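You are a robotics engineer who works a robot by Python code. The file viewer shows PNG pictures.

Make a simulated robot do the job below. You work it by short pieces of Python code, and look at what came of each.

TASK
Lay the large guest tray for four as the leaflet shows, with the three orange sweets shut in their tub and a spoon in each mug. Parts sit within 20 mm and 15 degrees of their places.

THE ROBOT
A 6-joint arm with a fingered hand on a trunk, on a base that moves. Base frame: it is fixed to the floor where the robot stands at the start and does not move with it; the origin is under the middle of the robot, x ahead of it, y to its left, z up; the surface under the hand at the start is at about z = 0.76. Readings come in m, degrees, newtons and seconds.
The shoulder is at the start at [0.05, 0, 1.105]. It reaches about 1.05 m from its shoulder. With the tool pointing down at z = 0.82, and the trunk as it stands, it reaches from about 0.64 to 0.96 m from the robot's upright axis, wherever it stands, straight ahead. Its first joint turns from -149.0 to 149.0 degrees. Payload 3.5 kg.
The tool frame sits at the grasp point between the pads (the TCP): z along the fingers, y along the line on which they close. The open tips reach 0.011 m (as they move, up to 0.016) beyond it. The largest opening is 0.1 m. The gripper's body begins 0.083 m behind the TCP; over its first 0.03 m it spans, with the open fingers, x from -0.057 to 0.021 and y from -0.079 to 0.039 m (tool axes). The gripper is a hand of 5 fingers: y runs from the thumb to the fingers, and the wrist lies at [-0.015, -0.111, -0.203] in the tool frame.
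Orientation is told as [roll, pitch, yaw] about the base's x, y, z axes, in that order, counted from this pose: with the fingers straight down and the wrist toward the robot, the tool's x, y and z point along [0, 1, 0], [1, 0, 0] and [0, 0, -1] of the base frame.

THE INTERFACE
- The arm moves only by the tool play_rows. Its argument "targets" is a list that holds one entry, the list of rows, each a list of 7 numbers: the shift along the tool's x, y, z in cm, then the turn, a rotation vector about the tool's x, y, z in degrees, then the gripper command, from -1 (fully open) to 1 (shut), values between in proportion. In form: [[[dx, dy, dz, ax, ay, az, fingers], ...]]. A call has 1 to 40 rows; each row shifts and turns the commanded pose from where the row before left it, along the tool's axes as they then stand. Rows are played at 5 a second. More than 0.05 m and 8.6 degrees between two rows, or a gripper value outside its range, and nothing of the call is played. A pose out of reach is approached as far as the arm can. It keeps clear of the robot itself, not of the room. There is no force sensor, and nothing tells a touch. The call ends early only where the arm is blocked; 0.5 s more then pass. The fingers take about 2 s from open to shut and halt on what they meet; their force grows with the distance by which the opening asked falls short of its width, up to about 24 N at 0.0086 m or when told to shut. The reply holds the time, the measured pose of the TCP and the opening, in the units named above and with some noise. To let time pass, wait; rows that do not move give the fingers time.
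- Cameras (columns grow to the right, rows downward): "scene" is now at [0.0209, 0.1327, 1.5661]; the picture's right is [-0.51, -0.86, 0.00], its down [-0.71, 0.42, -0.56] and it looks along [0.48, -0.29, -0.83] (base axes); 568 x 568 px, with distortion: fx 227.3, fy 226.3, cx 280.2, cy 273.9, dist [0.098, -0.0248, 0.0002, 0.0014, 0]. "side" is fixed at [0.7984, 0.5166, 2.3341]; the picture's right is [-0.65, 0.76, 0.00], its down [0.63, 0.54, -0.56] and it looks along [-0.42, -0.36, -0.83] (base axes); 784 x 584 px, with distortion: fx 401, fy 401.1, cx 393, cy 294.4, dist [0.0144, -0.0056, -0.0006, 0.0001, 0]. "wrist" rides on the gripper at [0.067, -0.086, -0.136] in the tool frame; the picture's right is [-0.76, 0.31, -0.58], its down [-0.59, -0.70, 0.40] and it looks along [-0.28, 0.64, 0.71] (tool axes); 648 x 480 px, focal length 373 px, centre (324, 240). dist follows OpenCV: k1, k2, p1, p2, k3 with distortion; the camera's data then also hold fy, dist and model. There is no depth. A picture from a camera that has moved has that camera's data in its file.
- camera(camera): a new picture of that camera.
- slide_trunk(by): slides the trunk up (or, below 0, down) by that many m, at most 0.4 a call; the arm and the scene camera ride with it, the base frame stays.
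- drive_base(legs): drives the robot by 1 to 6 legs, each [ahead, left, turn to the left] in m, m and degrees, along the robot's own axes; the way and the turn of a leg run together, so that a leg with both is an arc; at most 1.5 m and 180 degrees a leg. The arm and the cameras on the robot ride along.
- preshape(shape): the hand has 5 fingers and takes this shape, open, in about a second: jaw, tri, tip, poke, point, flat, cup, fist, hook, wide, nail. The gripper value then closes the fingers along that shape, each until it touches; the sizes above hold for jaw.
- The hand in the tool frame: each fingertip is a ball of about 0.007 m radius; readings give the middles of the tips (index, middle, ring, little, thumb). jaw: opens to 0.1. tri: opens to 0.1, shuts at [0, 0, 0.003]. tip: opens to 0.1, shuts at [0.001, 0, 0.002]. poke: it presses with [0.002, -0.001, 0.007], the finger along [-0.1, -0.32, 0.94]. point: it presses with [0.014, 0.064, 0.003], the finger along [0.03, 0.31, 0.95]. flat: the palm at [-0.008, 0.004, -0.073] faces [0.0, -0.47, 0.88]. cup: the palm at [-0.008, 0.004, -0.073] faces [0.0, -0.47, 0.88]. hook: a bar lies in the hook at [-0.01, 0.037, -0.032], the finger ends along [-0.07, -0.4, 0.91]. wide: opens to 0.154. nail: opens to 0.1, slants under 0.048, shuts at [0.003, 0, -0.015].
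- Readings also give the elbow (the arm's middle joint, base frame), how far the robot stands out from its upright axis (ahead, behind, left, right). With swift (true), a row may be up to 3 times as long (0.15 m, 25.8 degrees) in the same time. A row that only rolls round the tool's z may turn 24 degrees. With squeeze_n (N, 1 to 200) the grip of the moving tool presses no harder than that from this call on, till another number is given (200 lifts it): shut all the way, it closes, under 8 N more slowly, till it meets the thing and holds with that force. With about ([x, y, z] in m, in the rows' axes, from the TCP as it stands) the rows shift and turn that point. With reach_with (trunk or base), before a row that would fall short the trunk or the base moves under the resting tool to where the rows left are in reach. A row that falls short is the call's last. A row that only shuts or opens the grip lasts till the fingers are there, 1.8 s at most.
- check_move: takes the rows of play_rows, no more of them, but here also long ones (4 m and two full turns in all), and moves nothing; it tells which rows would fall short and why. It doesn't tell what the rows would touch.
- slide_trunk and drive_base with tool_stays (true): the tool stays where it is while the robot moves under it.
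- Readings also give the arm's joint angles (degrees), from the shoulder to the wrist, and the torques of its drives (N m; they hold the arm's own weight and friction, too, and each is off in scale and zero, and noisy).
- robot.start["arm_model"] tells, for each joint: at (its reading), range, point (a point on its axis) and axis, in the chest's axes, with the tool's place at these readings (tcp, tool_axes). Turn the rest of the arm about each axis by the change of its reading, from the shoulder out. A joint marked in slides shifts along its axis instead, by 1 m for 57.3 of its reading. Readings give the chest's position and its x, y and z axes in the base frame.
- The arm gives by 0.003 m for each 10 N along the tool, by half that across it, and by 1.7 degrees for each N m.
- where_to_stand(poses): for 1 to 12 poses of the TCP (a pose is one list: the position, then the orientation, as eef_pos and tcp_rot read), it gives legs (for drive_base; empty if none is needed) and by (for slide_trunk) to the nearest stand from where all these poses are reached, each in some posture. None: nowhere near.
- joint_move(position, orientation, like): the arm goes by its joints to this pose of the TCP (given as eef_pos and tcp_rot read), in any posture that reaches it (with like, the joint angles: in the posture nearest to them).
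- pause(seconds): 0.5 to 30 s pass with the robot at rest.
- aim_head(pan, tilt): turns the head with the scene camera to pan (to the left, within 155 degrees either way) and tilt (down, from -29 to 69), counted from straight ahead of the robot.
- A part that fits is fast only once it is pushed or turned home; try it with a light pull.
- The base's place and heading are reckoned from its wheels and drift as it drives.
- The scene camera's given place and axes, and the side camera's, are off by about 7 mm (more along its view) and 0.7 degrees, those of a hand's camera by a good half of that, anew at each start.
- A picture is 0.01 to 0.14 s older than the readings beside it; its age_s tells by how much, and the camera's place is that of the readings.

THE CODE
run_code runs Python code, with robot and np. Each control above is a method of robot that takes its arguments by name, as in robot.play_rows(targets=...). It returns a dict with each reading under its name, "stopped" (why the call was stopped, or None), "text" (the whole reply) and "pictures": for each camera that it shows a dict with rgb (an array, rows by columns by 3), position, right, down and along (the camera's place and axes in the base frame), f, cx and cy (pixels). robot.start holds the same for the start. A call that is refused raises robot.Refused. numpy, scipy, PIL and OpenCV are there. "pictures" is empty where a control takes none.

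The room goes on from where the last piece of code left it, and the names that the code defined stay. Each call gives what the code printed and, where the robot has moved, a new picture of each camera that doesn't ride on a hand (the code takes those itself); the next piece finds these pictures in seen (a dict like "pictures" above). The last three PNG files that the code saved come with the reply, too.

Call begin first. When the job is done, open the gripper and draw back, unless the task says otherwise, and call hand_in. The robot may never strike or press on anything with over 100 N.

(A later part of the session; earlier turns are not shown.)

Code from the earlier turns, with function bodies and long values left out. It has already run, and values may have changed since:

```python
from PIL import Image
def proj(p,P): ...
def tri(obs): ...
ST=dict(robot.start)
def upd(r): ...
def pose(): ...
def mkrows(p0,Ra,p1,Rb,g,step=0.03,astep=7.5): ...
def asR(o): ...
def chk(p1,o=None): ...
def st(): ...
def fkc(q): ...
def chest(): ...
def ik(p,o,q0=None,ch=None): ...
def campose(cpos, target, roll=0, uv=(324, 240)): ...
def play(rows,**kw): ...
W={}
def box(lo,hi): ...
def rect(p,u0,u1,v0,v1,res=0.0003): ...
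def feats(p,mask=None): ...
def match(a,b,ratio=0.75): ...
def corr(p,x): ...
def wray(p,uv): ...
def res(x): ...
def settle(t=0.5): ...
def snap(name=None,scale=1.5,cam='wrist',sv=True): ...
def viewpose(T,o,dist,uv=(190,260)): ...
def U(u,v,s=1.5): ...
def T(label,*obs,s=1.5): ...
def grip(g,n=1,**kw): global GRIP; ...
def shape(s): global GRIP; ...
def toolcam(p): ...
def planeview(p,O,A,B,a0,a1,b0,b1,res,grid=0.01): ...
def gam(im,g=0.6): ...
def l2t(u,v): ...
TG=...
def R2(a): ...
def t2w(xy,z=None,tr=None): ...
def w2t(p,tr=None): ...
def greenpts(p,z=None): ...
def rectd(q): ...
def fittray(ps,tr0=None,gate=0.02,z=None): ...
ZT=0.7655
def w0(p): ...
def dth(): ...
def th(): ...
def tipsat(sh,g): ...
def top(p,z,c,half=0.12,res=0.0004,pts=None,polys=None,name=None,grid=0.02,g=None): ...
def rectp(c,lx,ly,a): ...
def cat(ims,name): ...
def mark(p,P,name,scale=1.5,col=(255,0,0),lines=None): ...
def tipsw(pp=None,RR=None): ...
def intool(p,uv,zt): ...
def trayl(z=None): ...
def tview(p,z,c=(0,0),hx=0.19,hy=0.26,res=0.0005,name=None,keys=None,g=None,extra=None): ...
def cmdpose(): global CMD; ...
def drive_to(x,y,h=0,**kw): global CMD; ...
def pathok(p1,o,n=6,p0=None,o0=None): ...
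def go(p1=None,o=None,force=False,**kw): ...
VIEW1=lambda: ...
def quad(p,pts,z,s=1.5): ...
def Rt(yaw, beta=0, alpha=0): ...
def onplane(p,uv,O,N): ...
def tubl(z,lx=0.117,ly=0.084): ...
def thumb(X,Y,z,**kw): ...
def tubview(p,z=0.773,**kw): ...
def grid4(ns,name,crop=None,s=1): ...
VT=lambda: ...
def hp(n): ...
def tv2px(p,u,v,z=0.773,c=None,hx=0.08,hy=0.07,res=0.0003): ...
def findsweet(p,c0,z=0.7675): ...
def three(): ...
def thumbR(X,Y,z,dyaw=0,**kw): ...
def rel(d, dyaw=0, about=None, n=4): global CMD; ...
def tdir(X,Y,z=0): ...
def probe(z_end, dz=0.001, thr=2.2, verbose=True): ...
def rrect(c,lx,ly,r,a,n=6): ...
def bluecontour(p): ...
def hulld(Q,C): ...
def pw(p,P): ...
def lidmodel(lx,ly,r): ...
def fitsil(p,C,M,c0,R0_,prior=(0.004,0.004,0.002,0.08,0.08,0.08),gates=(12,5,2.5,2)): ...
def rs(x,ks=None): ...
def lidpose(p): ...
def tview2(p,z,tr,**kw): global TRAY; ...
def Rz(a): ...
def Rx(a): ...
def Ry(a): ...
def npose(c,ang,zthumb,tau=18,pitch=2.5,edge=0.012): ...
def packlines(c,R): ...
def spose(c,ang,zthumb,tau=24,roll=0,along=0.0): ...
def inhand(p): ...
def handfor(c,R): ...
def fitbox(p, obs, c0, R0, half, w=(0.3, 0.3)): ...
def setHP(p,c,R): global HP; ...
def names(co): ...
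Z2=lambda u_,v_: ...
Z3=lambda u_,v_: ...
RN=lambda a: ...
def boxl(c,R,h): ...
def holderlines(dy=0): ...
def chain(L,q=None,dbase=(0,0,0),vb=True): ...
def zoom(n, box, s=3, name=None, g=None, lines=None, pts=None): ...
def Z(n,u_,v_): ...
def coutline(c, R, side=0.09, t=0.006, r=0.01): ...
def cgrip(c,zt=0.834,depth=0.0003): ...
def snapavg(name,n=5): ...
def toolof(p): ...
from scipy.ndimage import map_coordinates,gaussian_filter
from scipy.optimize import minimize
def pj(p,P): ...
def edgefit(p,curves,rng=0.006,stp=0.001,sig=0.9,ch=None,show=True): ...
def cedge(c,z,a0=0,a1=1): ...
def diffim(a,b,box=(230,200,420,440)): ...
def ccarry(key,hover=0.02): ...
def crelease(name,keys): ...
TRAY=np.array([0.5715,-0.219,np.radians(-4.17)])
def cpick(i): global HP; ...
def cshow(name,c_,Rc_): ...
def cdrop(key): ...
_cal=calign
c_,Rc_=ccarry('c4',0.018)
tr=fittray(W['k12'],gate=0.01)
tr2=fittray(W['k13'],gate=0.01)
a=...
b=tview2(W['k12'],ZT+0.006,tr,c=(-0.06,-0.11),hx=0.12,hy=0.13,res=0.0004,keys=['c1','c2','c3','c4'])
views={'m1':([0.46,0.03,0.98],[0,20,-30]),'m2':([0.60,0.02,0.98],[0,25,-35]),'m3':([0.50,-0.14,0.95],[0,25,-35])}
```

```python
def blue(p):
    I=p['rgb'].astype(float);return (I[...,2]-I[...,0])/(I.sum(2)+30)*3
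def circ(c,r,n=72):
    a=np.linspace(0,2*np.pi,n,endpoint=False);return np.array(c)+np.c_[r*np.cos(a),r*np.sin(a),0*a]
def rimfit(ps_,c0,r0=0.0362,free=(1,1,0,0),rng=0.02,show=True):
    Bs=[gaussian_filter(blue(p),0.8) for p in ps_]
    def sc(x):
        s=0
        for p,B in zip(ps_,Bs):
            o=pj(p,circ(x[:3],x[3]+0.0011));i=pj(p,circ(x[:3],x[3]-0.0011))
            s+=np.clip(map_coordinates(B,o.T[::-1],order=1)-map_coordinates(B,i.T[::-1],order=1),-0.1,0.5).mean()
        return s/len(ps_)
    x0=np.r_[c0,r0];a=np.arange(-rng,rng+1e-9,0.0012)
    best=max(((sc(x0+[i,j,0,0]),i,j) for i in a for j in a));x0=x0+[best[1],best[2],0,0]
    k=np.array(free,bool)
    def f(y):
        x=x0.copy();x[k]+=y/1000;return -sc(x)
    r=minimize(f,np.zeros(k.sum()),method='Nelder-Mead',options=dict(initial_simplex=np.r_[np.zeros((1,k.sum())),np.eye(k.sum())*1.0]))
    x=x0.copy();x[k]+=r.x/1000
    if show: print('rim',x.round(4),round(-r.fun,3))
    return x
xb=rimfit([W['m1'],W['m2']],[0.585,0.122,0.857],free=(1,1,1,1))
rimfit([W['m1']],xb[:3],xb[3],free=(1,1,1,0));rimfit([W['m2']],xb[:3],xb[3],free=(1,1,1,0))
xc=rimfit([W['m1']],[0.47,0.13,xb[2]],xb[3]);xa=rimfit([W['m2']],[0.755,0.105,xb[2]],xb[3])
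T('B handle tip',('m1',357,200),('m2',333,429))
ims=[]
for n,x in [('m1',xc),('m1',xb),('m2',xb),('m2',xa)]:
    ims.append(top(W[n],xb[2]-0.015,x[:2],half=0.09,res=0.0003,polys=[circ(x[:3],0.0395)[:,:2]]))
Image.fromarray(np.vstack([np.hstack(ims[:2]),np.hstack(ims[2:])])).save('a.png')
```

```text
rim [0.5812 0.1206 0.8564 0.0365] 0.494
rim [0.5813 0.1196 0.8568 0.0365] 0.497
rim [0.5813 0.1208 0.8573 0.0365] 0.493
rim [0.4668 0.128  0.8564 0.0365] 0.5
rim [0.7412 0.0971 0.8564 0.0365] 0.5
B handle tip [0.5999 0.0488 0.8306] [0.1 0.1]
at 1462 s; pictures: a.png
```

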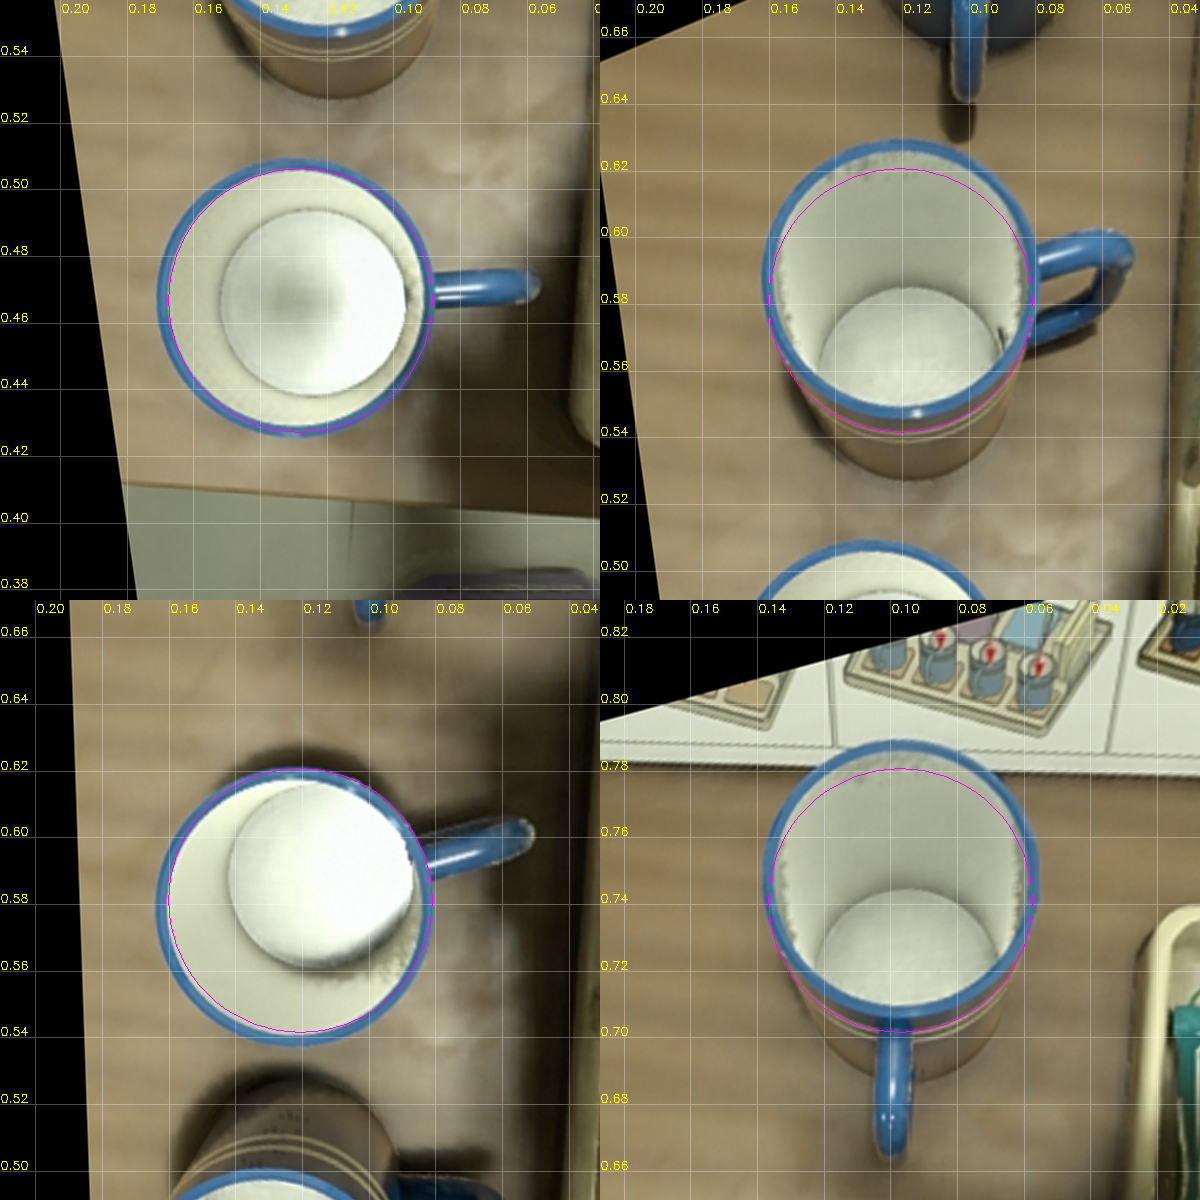

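```python
TRAY=np.array([0.5718,-0.218,np.radians(-4.12)])
MUG={'C':(xc[:2],-86.7),'B':(xb[:2],-75.3),'A':(xa[:2],177.4)};ZR=0.8564
def mugover(k,off):
    c,h=MUG[k];yaw=(h+off+180)%360-180;R_=Rt(yaw)
    return np.r_[c,0],R_,yaw
c,Rg,yaw=mugover('C',48);print(yaw)
chain([pose(),(c+[0,0,0.95],Rg),(c+[0,0,0.84],Rg),(c+[0,0,0.90],Rg),(t2w(TG['c3'],0.90),Rt(180+th()+48)),(t2w(TG['c3'],0.85),Rt(180+th()+48))])
go(c+[0,0,0.95],Rg);go(c+[0,0,0.875],Rg);snap('m4',sv=False);x=rimfit([W['m4']],np.r_[c[:2],ZR],0.0365,rng=0.006)
mark(W['m4'],tipsw()[[0,1,4]],'a.png',lines=[circ(x[:3],0.0395)]);
```

```text
-38.69999999999999
[ 0.498 -0.14   0.952] [ 11. 108.   0.   6.  -5. -97.  24.] err 0.0 min|q6| 999 wrist [ 0.477 -0.144  1.183] cam [ 0.517 -0.069  1.114]
[0.467 0.128 0.95 ] [-28. 107.   0.   2. -34. -90.  61.] err 0.0 min|q6| 90 wrist [0.371 0.186 1.153] cam [0.439 0.239 1.087]
[0.467 0.128 0.84 ] [-28.  95.   0.   1. -34. -80.  68.] err 0.0 min|q6| 80 wrist [0.371 0.186 1.043] cam [0.439 0.239 0.977]
[0.467 0.128 0.9  ] [-28. 102.   0.   1. -34. -86.  64.] err 0.0 min|q6| 81 wrist [0.371 0.186 1.103] cam [0.439 0.239 1.037]
[ 0.494 -0.267  0.9  ] [  12.   99.    0.    9.  -34. -115.  113.] err 1.1 min|q6| 90 wrist [ 0.563 -0.179  1.103] cam [ 0.608 -0.253  1.037]
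[ 0.494 -0.267  0.85 ] [  12.   94.    0.    9.  -33. -113.  116.] err 0.86 min|q6| 113 wrist [ 0.563 -0.179  1.053] cam [ 0.608 -0.253  0.987]
t 1465.8 pos [0.4668 0.1269 0.9508] err [ 0.  -1.1  0.8] 0.4 rot [-0.3, 0.1, -38.9] open 0.0992 q [-27.5, 107.0, 0.0, 2.1, -33.4, -90.4, 61.1]
t 1467.4 pos [0.467  0.1273 0.8758] err [ 0.2 -0.7  0.8] 0.3 rot [0.1, -0.3, -38.8] open 0.0992 q [-27.6, 98.7, 0.0, 1.0, -34.0, -83.0, 66.1]
rim [0.4677 0.1304 0.8564 0.0365] 0.374
at 1467 s; pictures: scene, side, a.png
```

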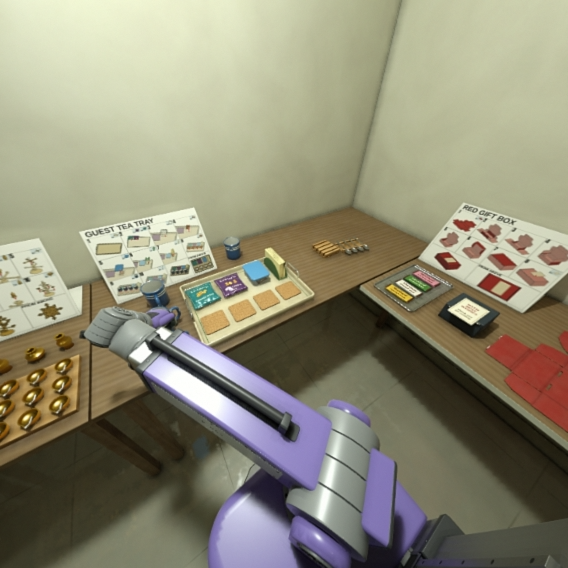

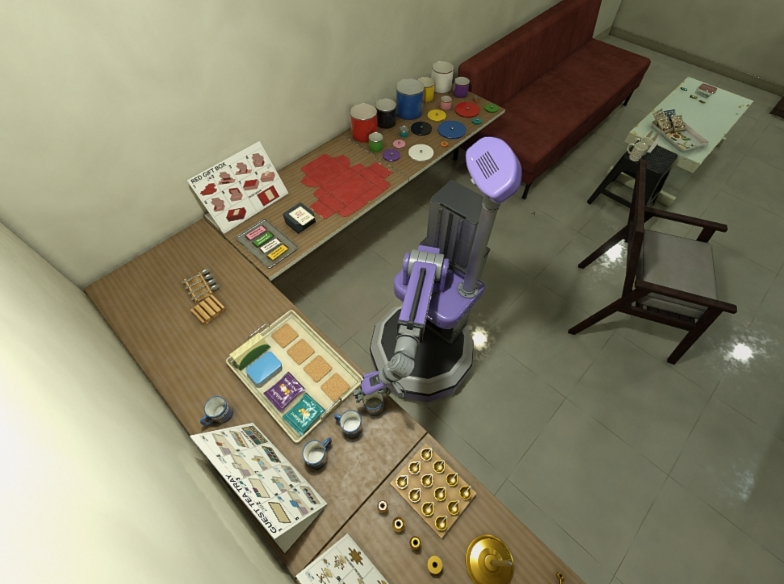

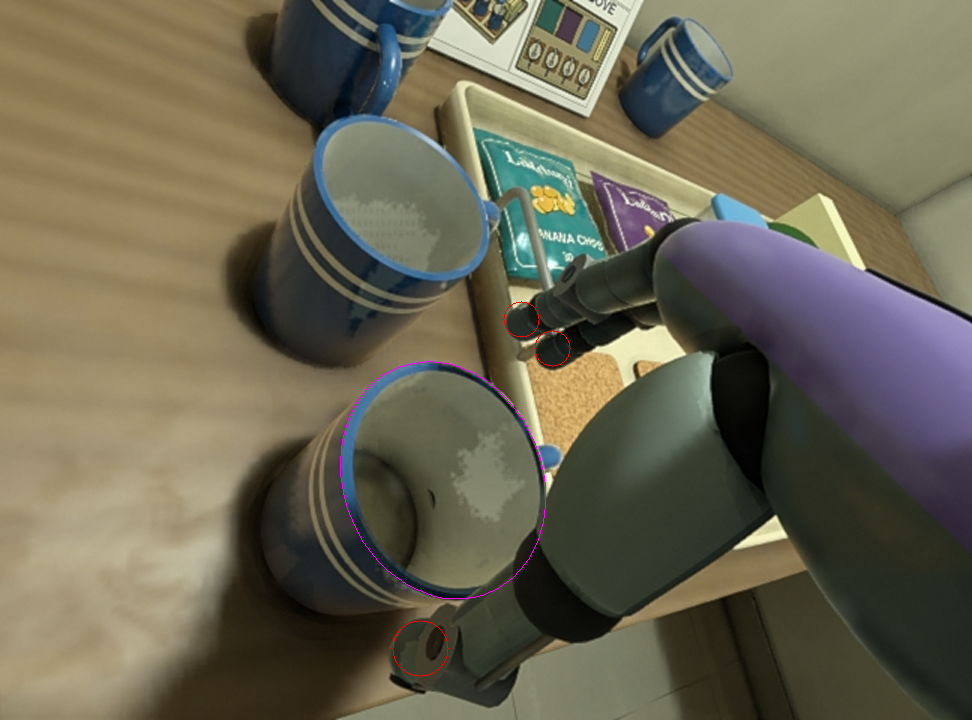

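```python
go(c+[0,0,0.90],Rg)
r=upd(robot.slide_trunk(by=0.18,tool_stays=True));settle();CMD=None;st()
e=chain([pose(),(c+[0,0,0.84],Rg),(c+[0,0,0.92],Rg),(t2w(TG['c1'],0.92),Rt(-80)),(t2w(TG['c3'],0.90),Rt(180+th()+48)),(t2w(TG['c3'],0.85),Rt(180+th()+48))]);assert e<0.1
def mugdown(k,off,zend=0.841):
    c,Rg,yaw=mugover(k,off)
    go(c+[0,0,0.875],Rg,quiet=True);snap('m4',sv=False);x=rimfit([W['m4']],np.r_[c[:2],ZR],0.0365,rng=0.006)
    c[:2]=(c[:2]+x[:2])/2;MUG[k]=(c[:2].copy(),MUG[k][1])
    go(c+[0,0,0.851],Rg,step=0.006);print(ST['joint torques'])
    return probe(zend+0.0005,0.002,thr=1.5)
mugdown('C',48,0.839)
snap('m5',sv=False);mark(W['m5'],tipsw()[[0,1,4]],'a.png',lines=[circ(np.r_[MUG['C'][0],ZR],0.0395)]);
```

```text
t 1468.7 pos [0.4672 0.1265 0.9   ] err [ 0.4 -1.5  0. ] 0.2 rot [0.1, 0.2, -38.8] open 0.0992 q [-27.5, 101.6, 0.0, 1.3, -33.4, -85.6, 64.3]
t 1472.5 pos [0.4663, 0.1276, 0.8996] rot [0.1, 0.2, -38.8] open 0.0992 q [-27.5, 80.8, 0.0, 1.1, -36.1, -68.5, 76.4] base [-0.1189, -0.0435, 0.0] trunk [-0.678, 0.032]
[0.466 0.128 0.9  ] [-28.  81.   0.   1. -36. -69.  76.] err 0.0 min|q6| 999 wrist [0.371 0.185 1.103] cam [0.439 0.238 1.037]
[0.467 0.128 0.84 ] [-28.  74.   0.   2. -38. -63.  81.] err 0.0 min|q6| 63 wrist [0.371 0.186 1.043] cam [0.439 0.239 0.977]
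[0.467 0.128 0.92 ] [-28.  83.   0.   1. -36. -70.  75.] err 0.0 min|q6| 64 wrist [0.371 0.186 1.123] cam [0.439 0.239 1.057]
[ 0.51  -0.044  0.92 ] [-11.  84.   0.   4. -37. -86.  95.] err 0.0 min|q6| 72 wrist [0.476 0.063 1.123] cam [0.562 0.058 1.057]
[ 0.494 -0.267  0.9  ] [  12.   83.    0.   10.  -31. -104.  122.] err 0.0 min|q6| 88 wrist [ 0.563 -0.179  1.103] cam [ 0.608 -0.253  1.037]
[ 0.494 -0.267  0.85 ] [  12.   79.    0.   10.  -30. -100.  124.] err 0.0 min|q6| 100 wrist [ 0.563 -0.179  1.053] cam [ 0.608 -0.253  0.987]
rim [0.4665 0.131  0.8564 0.0365] 0.377
t 1475.6 pos [0.4683 0.129  0.8511] err [ 1.7 -0.5  0.1] 0.6 rot [-0.1, -0.4, -38.3] open 0.0992 q [-27.8, 75.3, 0.0, 1.6, -38.1, -63.9, 80.0]
[-0.75, 13.18, -0.06, -10.21, -0.85, 0.11, -0.04]
0.849 0.8495 12.96 | 0.847 0.8474 13.26 | 0.845 0.8452 13.43 | 0.843 0.8426 12.99 | 0.841 0.84 12.91 | 0.839 0.8401 13.08 |
at 1482 s; pictures: scene, side, a.png
```

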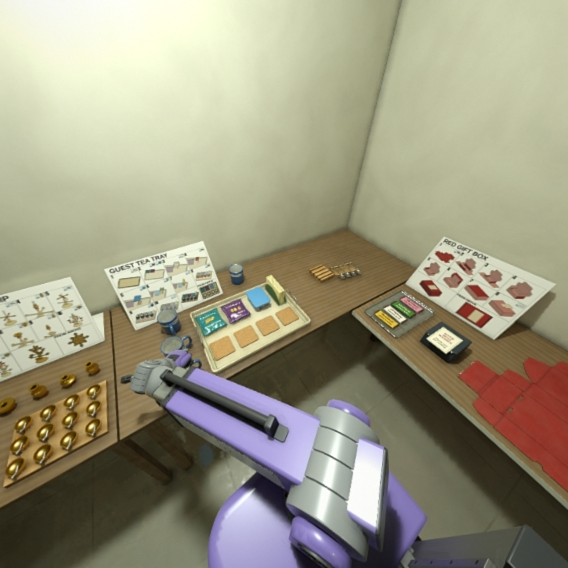

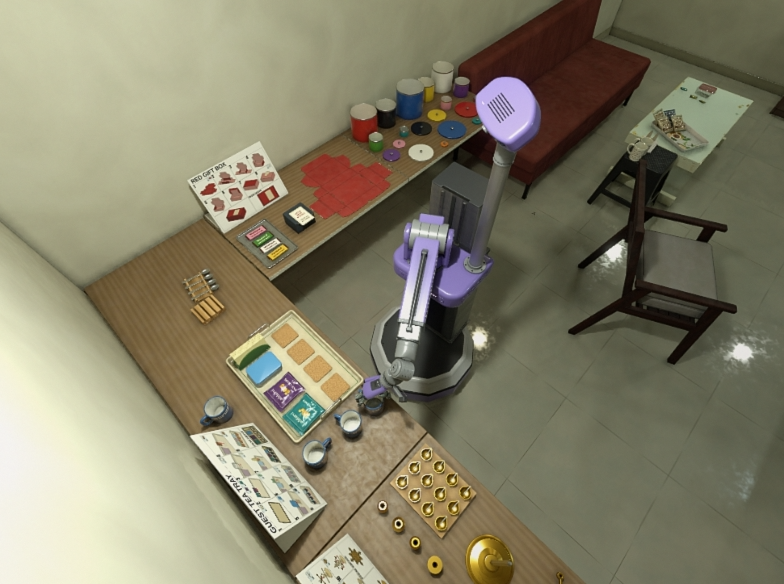

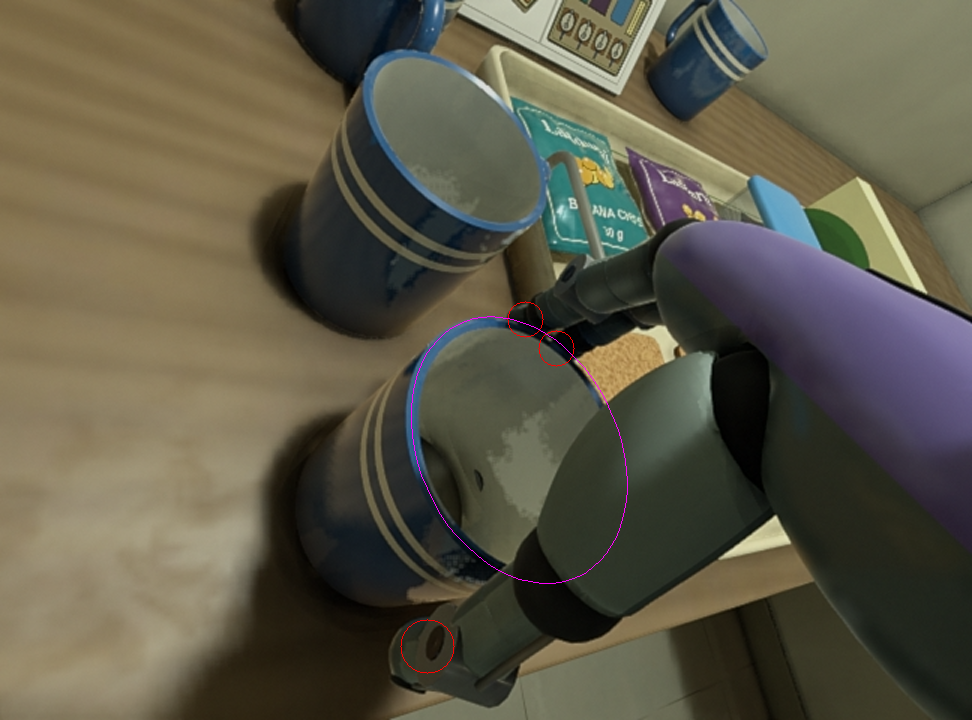

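```python
def mugclose():
    grip(-0.68,squeeze_n=200);grip(-0.3,n=4,squeeze_n=5);grip(-0.3,n=4,squeeze_n=14);st();print(np.array(ST['fingertips'])[[0,1,4]],ST['joint torques'])
    snap('m6',sv=False);rel([0,0,0.010],n=4);robot.pause(seconds=1);settle();snap('m7',sv=False);st();print(ST['joint torques'])
    ims=[];xs=[]
    for n in ['m6','m7']:
        W['tmp']=toolcam(W[n]);x=rimfit([W['tmp']],[0,0,-0.0174],0.0365,rng=0.005,free=(1,1,1,0));xs.append(x)
        ims.append(zoom('tmp',(260,270,700,720),1.5,None,g=0.75,lines=[circ(x[:3],0.0365)]))
    Image.fromarray(np.hstack(ims)).save('a.png');return xs
xs=mugclose()
```

```text
t 1487.5 pos [0.4667, 0.1282, 0.84] rot [-0.2, -0.2, -38.5] open 0.0732 q [-27.8, 74.1, 0.0, 1.9, -38.3, -63.3, 80.9] base [-0.1189, -0.0435, 0.0] trunk [-0.678, 0.032]
[[ 0.0093  0.0456  0.0027]
 [-0.0096  0.0395  0.0039]
 [-0.0001 -0.0462  0.0024]] [-1.04, 11.64, -0.06, -10.53, -0.41, -0.05, -0.07]
t 1490.7 pos [0.4656, 0.1287, 0.8482] rot [-0.2, -0.2, -38.5] open 0.0732 q [-27.8, 75.1, 0.0, 1.7, -38.1, -64.0, 80.3] base [-0.1189, -0.0435, 0.0] trunk [-0.678, 0.032]
[-0.33, 14.32, -0.43, -10.79, -1.21, 0.18, 0.0]
rim [-0.0008 -0.0024 -0.0155  0.0365] 0.277
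rim [-0.0005 -0.0034 -0.016   0.0365] 0.271
at 1491 s; pictures: scene, side, a.png
```

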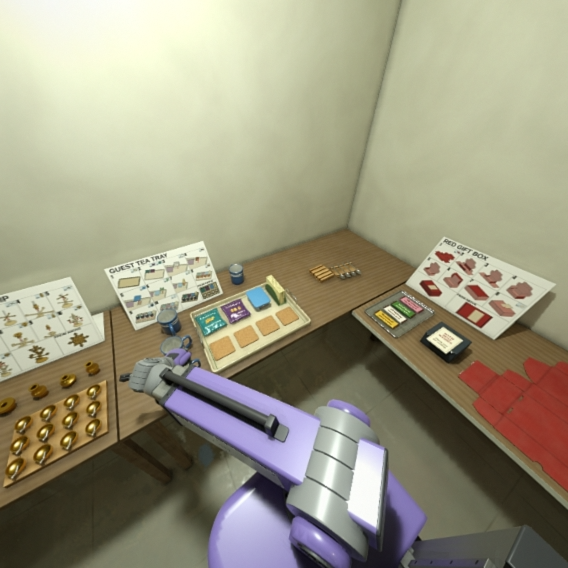

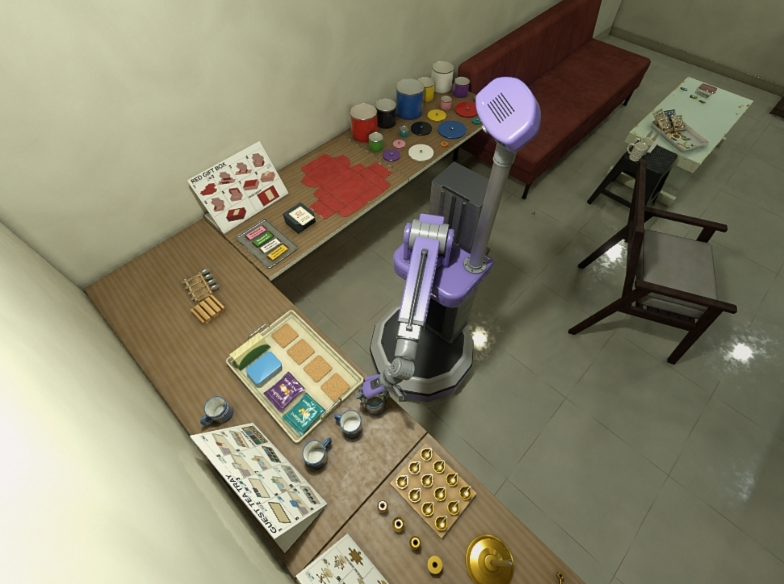

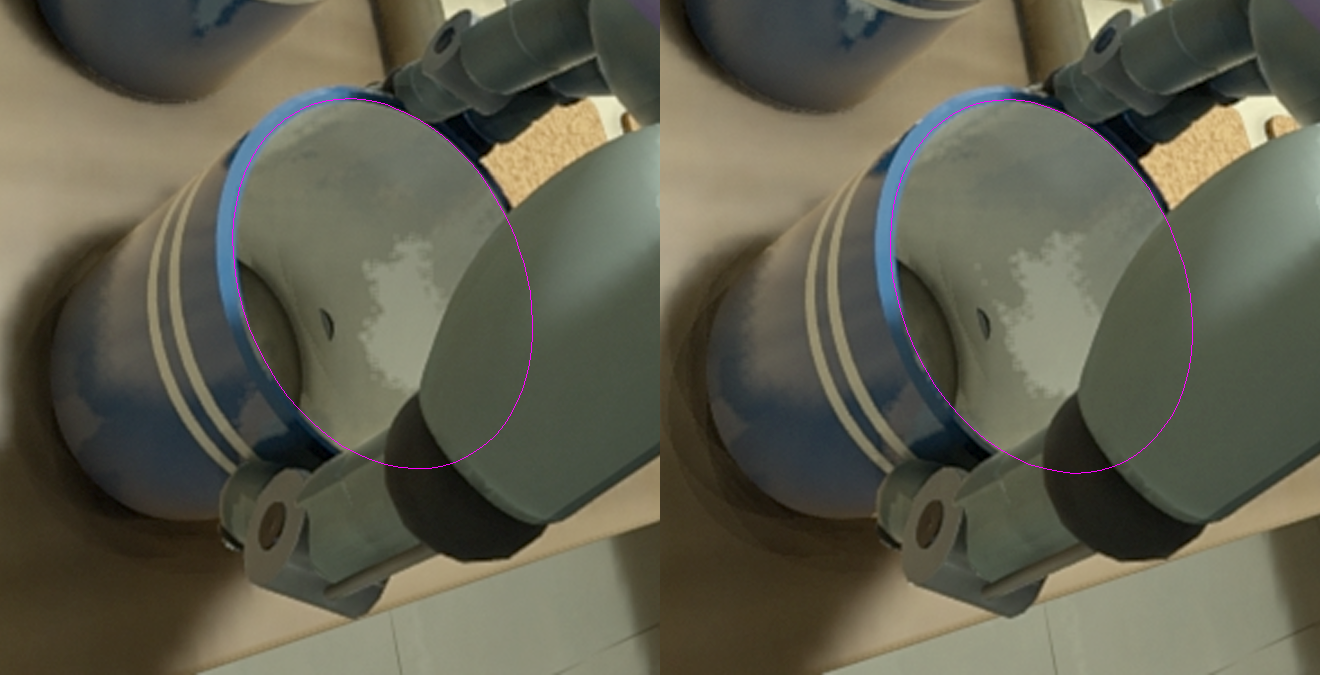

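```python
def mugcarry(key,off,via,zc=0.93,cen=(-0.0007,-0.002,0)):
    Rp=Rt(180+th()+off);p=t2w(TG[key],0.8505)-Rp@np.array(cen)
    p0,R_=cmdpose()
    way=[(np.r_[p0[:2],zc],R_)]+via+[(np.r_[p[:2],zc],Rp),(p+[0,0,0.012],Rp)]
    assert chain([pose()]+way+[(p,Rp)],vb=False)<0.1
    for q,Rq_ in way: go(q,Rq_,step=0.015,astep=5,quiet=True)
    st();return p,Rp
def mugshow(name,key):
    snap(name,sv=False);W['tmp']=toolcam(W[name]);x=rimfit([W['tmp']],[0,0,-0.016],0.0365,rng=0.005,free=(1,1,1,0))
    mark(W[name],None,'a.png',lines=coutline(t2w(TG[key],ZT+0.003),Rz(th()))[:1]+[circ(t2w(TG[key],ZT+0.006+0.012),0.0375)])
pm,Rm=mugcarry('c3',48,[(t2w(TG['c1']+[-0.01,0],0.93),Rt(-80))]);mugshow('m8','c3')
```

```text
t 1503.0 pos [0.4926, -0.2711, 0.8636] rot [0.2, 0.0, -136.1] open 0.0732 q [12.5, 79.8, 0.0, 9.8, -30.7, -100.6, 123.7] base [-0.1189, -0.0435, 0.0] trunk [-0.678, 0.032]
rim [-0.0019 -0.0035 -0.0159  0.0365] 0.267
at 1503 s; pictures: scene, side, a.png
```

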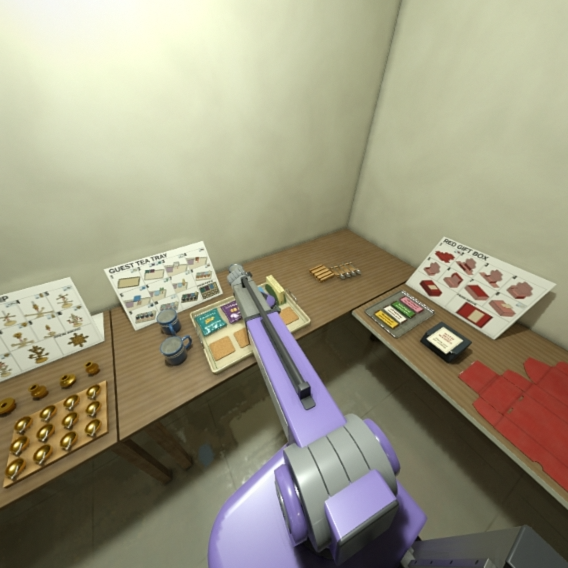

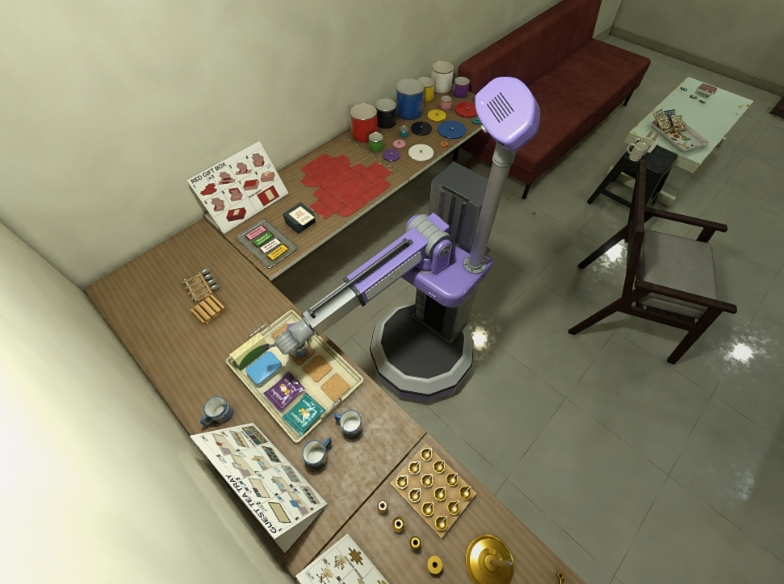

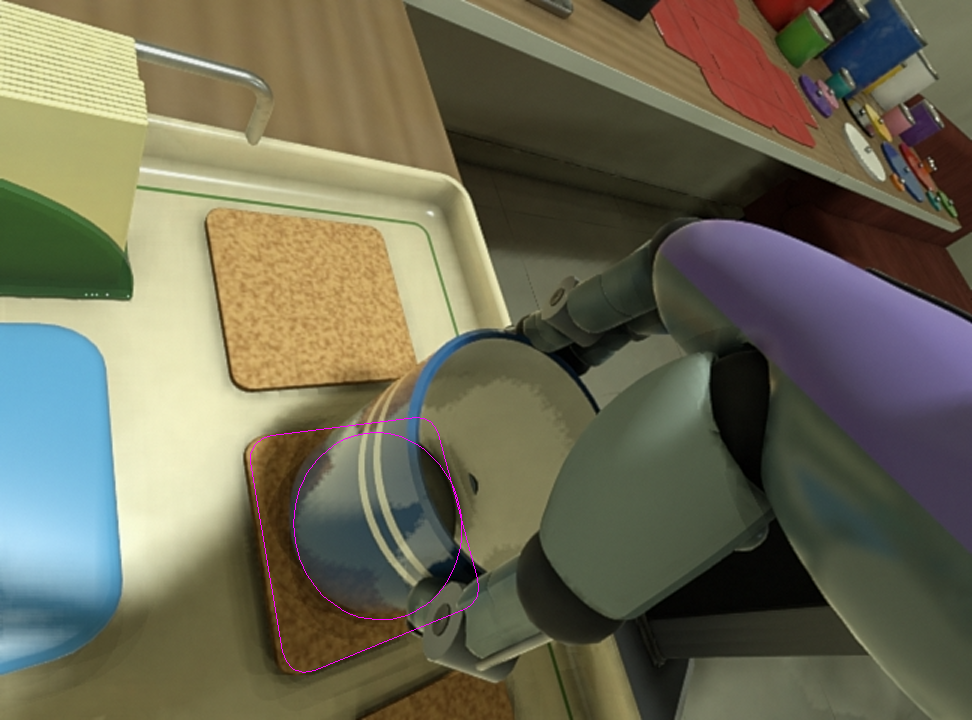

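```python
def mugset():
    p0,R_=cmdpose();rel([0,0,0.8545-p0[2]],n=4);print(ST['joint torques'])
    z=probe(0.8465,0.001,thr=1.3)
    grip(-0.6,n=2,squeeze_n=3);grip(-0.92,n=2,squeeze_n=200);st()
    p,R_=cmdpose();go(p+[0,0,0.035],R_,step=0.008,quiet=True);go(p+[0,0,0.11],R_,quiet=True);grip(-1)
def mugcheck(name,keys,view=None):
    if view: go(*view,quiet=True)
    snap(name,sv=False);tr=fittray(W[name],gate=0.008);ims=[]
    for k in keys:
        x=rimfit([W[name]],t2w(TG[k],ZR+0.0115),0.0365,rng=0.01);print(k,'off mm',((w2t(x[None,:2])[0]-TG[k])*1000).round(1))
    tview(W[name],ZR+0.0115-0.02,c=(-0.07,np.mean([TG[k][1] for k in keys])),hx=0.11,hy=0.07+0.056*len(keys),res=0.0004,keys=keys,name='v.png')
mugset()
mugcheck('m9',['c3'],([0.48,-0.36,0.98],[0,22,-35]))
```

```text
[-0.68, 17.36, 0.12, -8.03, -1.17, -0.48, -0.02]
0.8535 0.8526 17.43 | 0.8525 0.8542 16.57 | 0.8515 0.8538 15.42 | 
t 1511.4 pos [0.4917, -0.2669, 0.8519] rot [0.2, 0.0, -136.1] open 0.0973 q [12.3, 78.8, 0.0, 9.9, -30.5, -99.9, 124.4] base [-0.1189, -0.0435, 0.0] trunk [-0.678, 0.032]
tray [ 0.5719 -0.2173] -4.16 n back/front/left/right 129 467 0 303 rms 0.76
rim [ 0.4923 -0.2681  0.8679  0.0365] 0.498
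c3 off mm [-1.4 -1.4]
at 1520 s; pictures: scene, side, v.png
```

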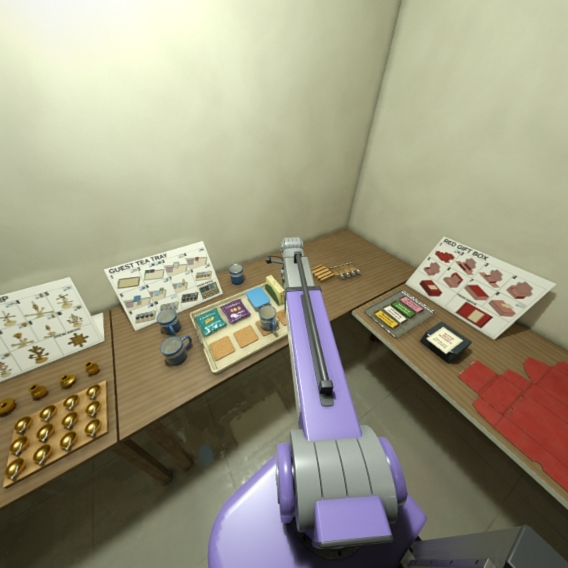

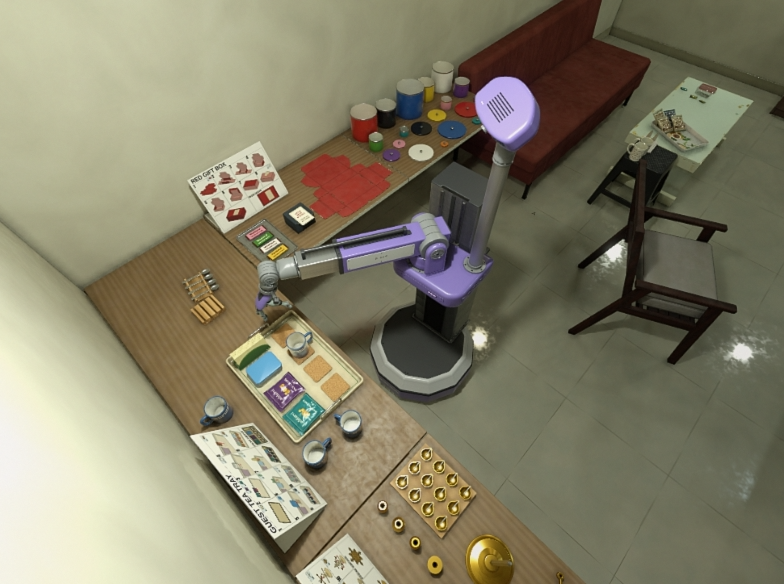

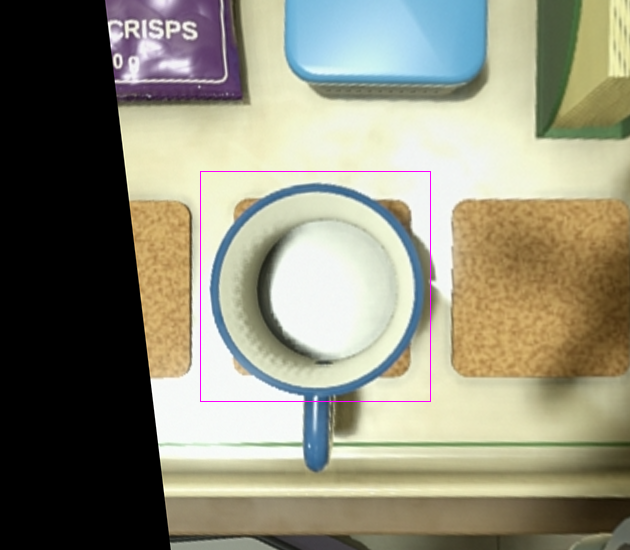

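```python
c,Rg,yaw=mugover('B',48)
go([0.50,-0.1,0.99],Rt(-30),quiet=True);go(c+[0,0,0.96],Rg,quiet=True)
mugdown('B',48,0.839);xs=mugclose()
```

```text
Traceback (most recent call last):
  File "code163", line 2, in <module>
    go([0.50,-0.1,0.99],Rt(-30),quiet=True);go(c+[0,0,0.96],Rg,quiet=True)
    ~~^^^^^^^^^^^^^^^^^^^^^^^^^^^^^^^^^^^^^
  File "code31", line 7, in go
    if max(e)>0.12 and not force: raise RuntimeError('path not reachable %s %s'%(e,q))
                                  ^^^^^^^^^^^^^^^^^^^^^^^^^^^^^^^^^^^^^^^^^^^^^^^^^^^^
RuntimeError: path not reachable [0.0, 0.0, 0.0, 0.0, 0.51, 1.48] [  1.  92.   0.   0. -20. -61.  34.]
at 1520 s; pictures: none, as the robot has not moved
```

```python
go([0.56,-0.1,0.98],Rt(-30),quiet=True);go(c+[0,0,0.96],Rg,quiet=True)
mugdown('B',48,0.839);xs=mugclose()
```

```text
rim [0.5811 0.1216 0.8564 0.0365] 0.351
t 1529.6 pos [0.5805 0.1198 0.8515] err [-0.7 -1.3  0.5] 0.3 rot [0.1, 0.2, -27.5] open 0.1 q [-20.4, 77.5, 0.0, 6.3, -32.7, -55.5, 61.6]
[-0.46, 15.47, 0.21, -7.8, -0.68, 0.3, -0.09]
0.8492 0.8496 15.12 | 0.8472 0.8476 15.33 | 0.8452 0.8446 15.76 | 0.8432 0.843 15.18 | 0.8412 0.8417 15.61 | 0.8392 0.8405 15.22 | 
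t 1540.9 pos [0.5816, 0.1207, 0.8401] rot [0.2, 0.0, -27.4] open 0.0745 q [-20.3, 76.5, 0.0, 6.4, -33.1, -54.5, 62.3] base [-0.1189, -0.0435, 0.0] trunk [-0.678, 0.032]
[[ 0.0088  0.0466  0.0031]
 [-0.0084  0.0415  0.0044]
 [ 0.0009 -0.046   0.0024]] [-0.5, 14.17, 0.07, -10.13, -0.59, -0.03, -0.05]
t 1544.2 pos [0.5807, 0.121, 0.8489] rot [0.1, 0.0, -27.4] open 0.0743 q [-20.3, 77.3, 0.0, 6.3, -32.7, -55.3, 61.7] base [-0.1189, -0.0435, 0.0] trunk [-0.678, 0.032]
[-0.86, 16.97, 0.32, -8.91, -1.03, 0.4, -0.01]
rim [ 0.0009 -0.0034 -0.0166  0.0365] 0.289
rim [ 0.0004 -0.0034 -0.0161  0.0365] 0.279
at 1544 s; pictures: scene, side, a.png
```

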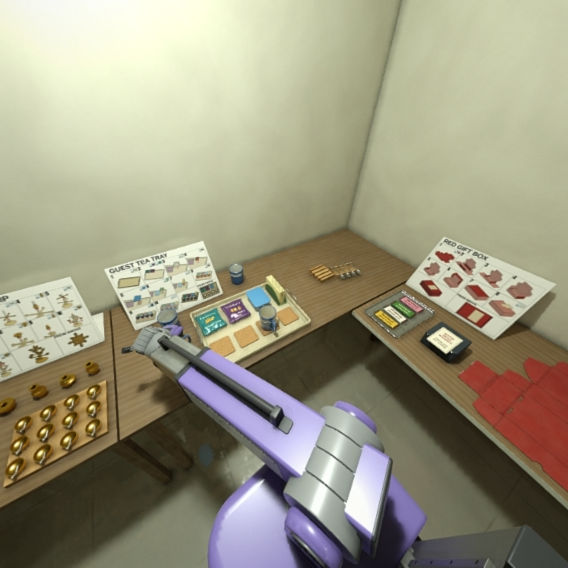

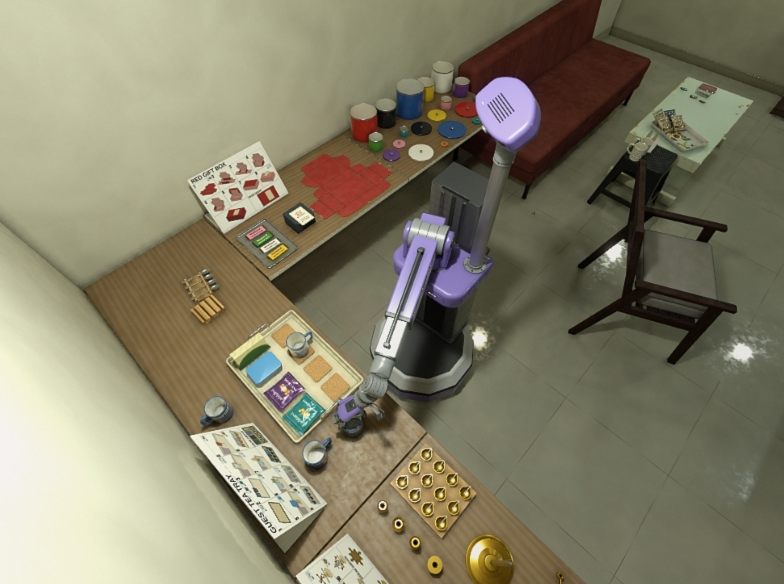

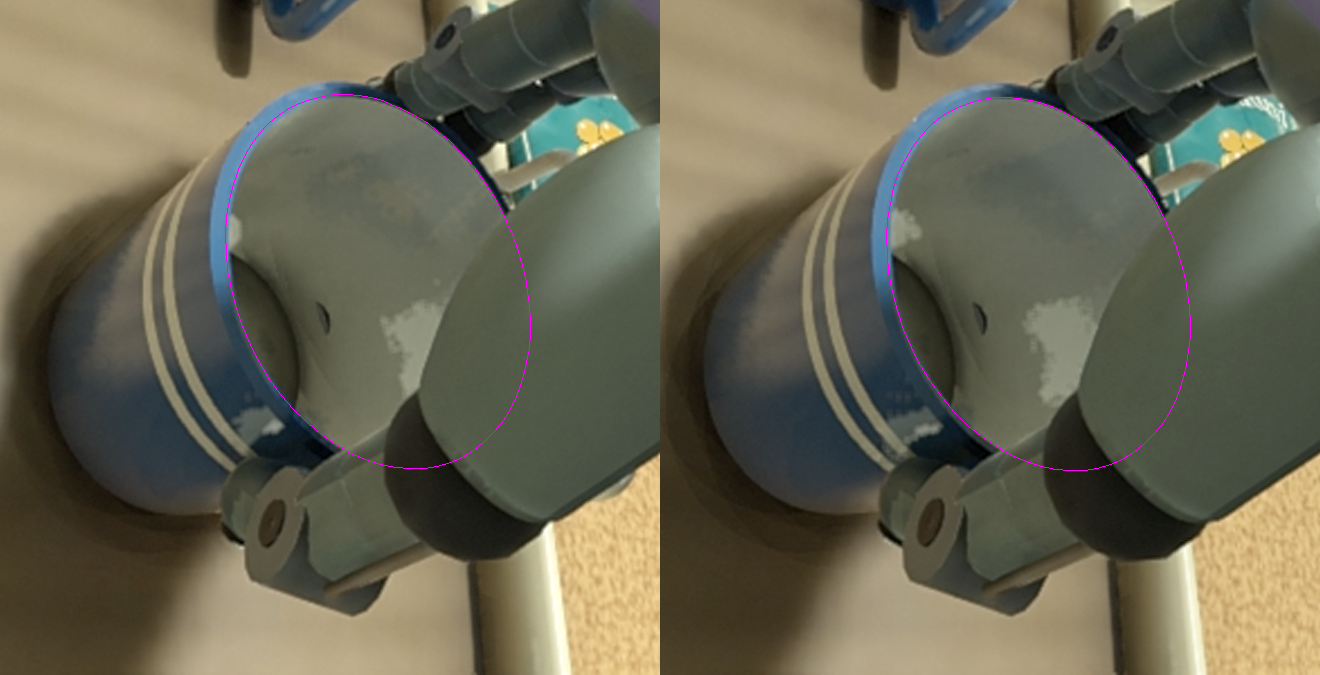

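```python
pm,Rm=mugcarry('c2',48,[([0.53,0.06,0.935],Rt(-80)),(t2w(TG['c1'],0.935),Rt(-136))],zc=0.935,cen=(0,-0.001,0));mugshow('m8','c2')
```

```text
Traceback (most recent call last):
  File "code165", line 1, in <module>
    pm,Rm=mugcarry('c2',48,[([0.53,0.06,0.935],Rt(-80)),(t2w(TG['c1'],0.935),Rt(-136))],zc=0.935,cen=(0,-0.001,0));mugshow('m8','c2')
          ~~~~~~~~^^^^^^^^^^^^^^^^^^^^^^^^^^^^^^^^^^^^^^^^^^^^^^^^^^^^^^^^^^^^^^^^^^^^^^^^^^^^^^^^^^^^^^^^^^^^^^^^
  File "code161", line 5, in mugcarry
    assert chain([pose()]+way+[(p,Rp)],vb=False)<0.1
           ^^^^^^^^^^^^^^^^^^^^^^^^^^^^^^^^^^^^^^^^^
AssertionError
at 1544 s; pictures: none, as the robot has not moved
```

```python
p0,R_=cmdpose()
chain([pose(),(np.r_[p0[:2],0.935],R_),([0.53,0.06,0.935],Rt(-80)),(t2w(TG['c1'],0.935),Rt(-136)),(t2w(TG['c2'],0.935),Rt(-136)),(t2w(TG['c2'],0.85),Rt(-136))])
chain([([0.53,0.06,0.935],Rt(-80)),(t2w(TG['c1'],0.925),Rt(-115)),(t2w(TG['c2'],0.915),Rt(-136)),(t2w(TG['c2'],0.85),Rt(-136))])
```

```text
[0.581 0.121 0.849] [-20.  77.   0.   6. -33. -55.  62.] err 0.0 min|q6| 999 wrist [0.475 0.158 1.052] cam [0.531 0.224 0.986]
[0.581 0.121 0.935] [-20.  86.   0.   6. -30. -62.  57.] err 0.0 min|q6| 56 wrist [0.476 0.158 1.138] cam [0.532 0.224 1.072]
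[0.53  0.06  0.935] [-20.  86.   0.   7. -36. -93. 101.] err 0.0 min|q6| 66 wrist [0.496 0.167 1.138] cam [0.582 0.162 1.072]
[ 0.51  -0.044  0.935] [  -8.   86.    0.   10.  -23. -115.  139.] err 0.18 min|q6| 96 wrist [0.579 0.044 1.138] cam [ 0.624 -0.03   1.072]
[ 0.502 -0.155  0.935] [   2.   86.    0.    9.  -28. -111.  130.] err 0.0 min|q6| 111 wrist [ 0.571 -0.068  1.138] cam [ 0.616 -0.142  1.072]
[ 0.502 -0.155  0.85 ] [   2.   78.    0.   10.  -27. -104.  133.] err 0.0 min|q6| 104 wrist [ 0.571 -0.068  1.053] cam [ 0.616 -0.142  0.987]
[0.53  0.06  0.935] [-20.  86.   0.   7. -36. -93. 101.] err 0.0 min|q6| 999 wrist [0.496 0.167 1.138] cam [0.582 0.162 1.072]
[ 0.51  -0.044  0.925] [ -10.   85.    0.    8.  -31. -106.  122.] err 0.0 min|q6| 95 wrist [0.543 0.063 1.128] cam [0.611 0.01  1.062]
[ 0.502 -0.155  0.915] [   2.   84.    0.    9.  -27. -109.  130.] err 0.0 min|q6| 106 wrist [ 0.571 -0.068  1.118] cam [ 0.616 -0.142  1.052]
[ 0.502 -0.155  0.85 ] [   2.   78.    0.   10.  -27. -104.  133.] err 0.0 min|q6| 104 wrist [ 0.571 -0.068  1.053] cam [ 0.616 -0.142  0.987]
at 1544 s; pictures: none, as the robot has not moved
```

```python
pm,Rm=mugcarry('c2',48,[([0.53,0.06,0.935],Rt(-80)),(t2w(TG['c1'],0.93),Rt(-115))],zc=0.93,cen=(0,-0.001,0));mugshow('m8','c2')
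```

```text
t 1557.1 pos [0.5014, -0.1548, 0.8639] rot [0.1, -0.3, -136.1] open 0.0752 q [2.2, 79.7, 0.0, 9.6, -26.9, -105.7, 132.8] base [-0.1189, -0.0435, 0.0] trunk [-0.678, 0.032]
rim [ 0.0001 -0.0034 -0.0162  0.0365] 0.285
at 1557 s; pictures: scene, side, a.png
```

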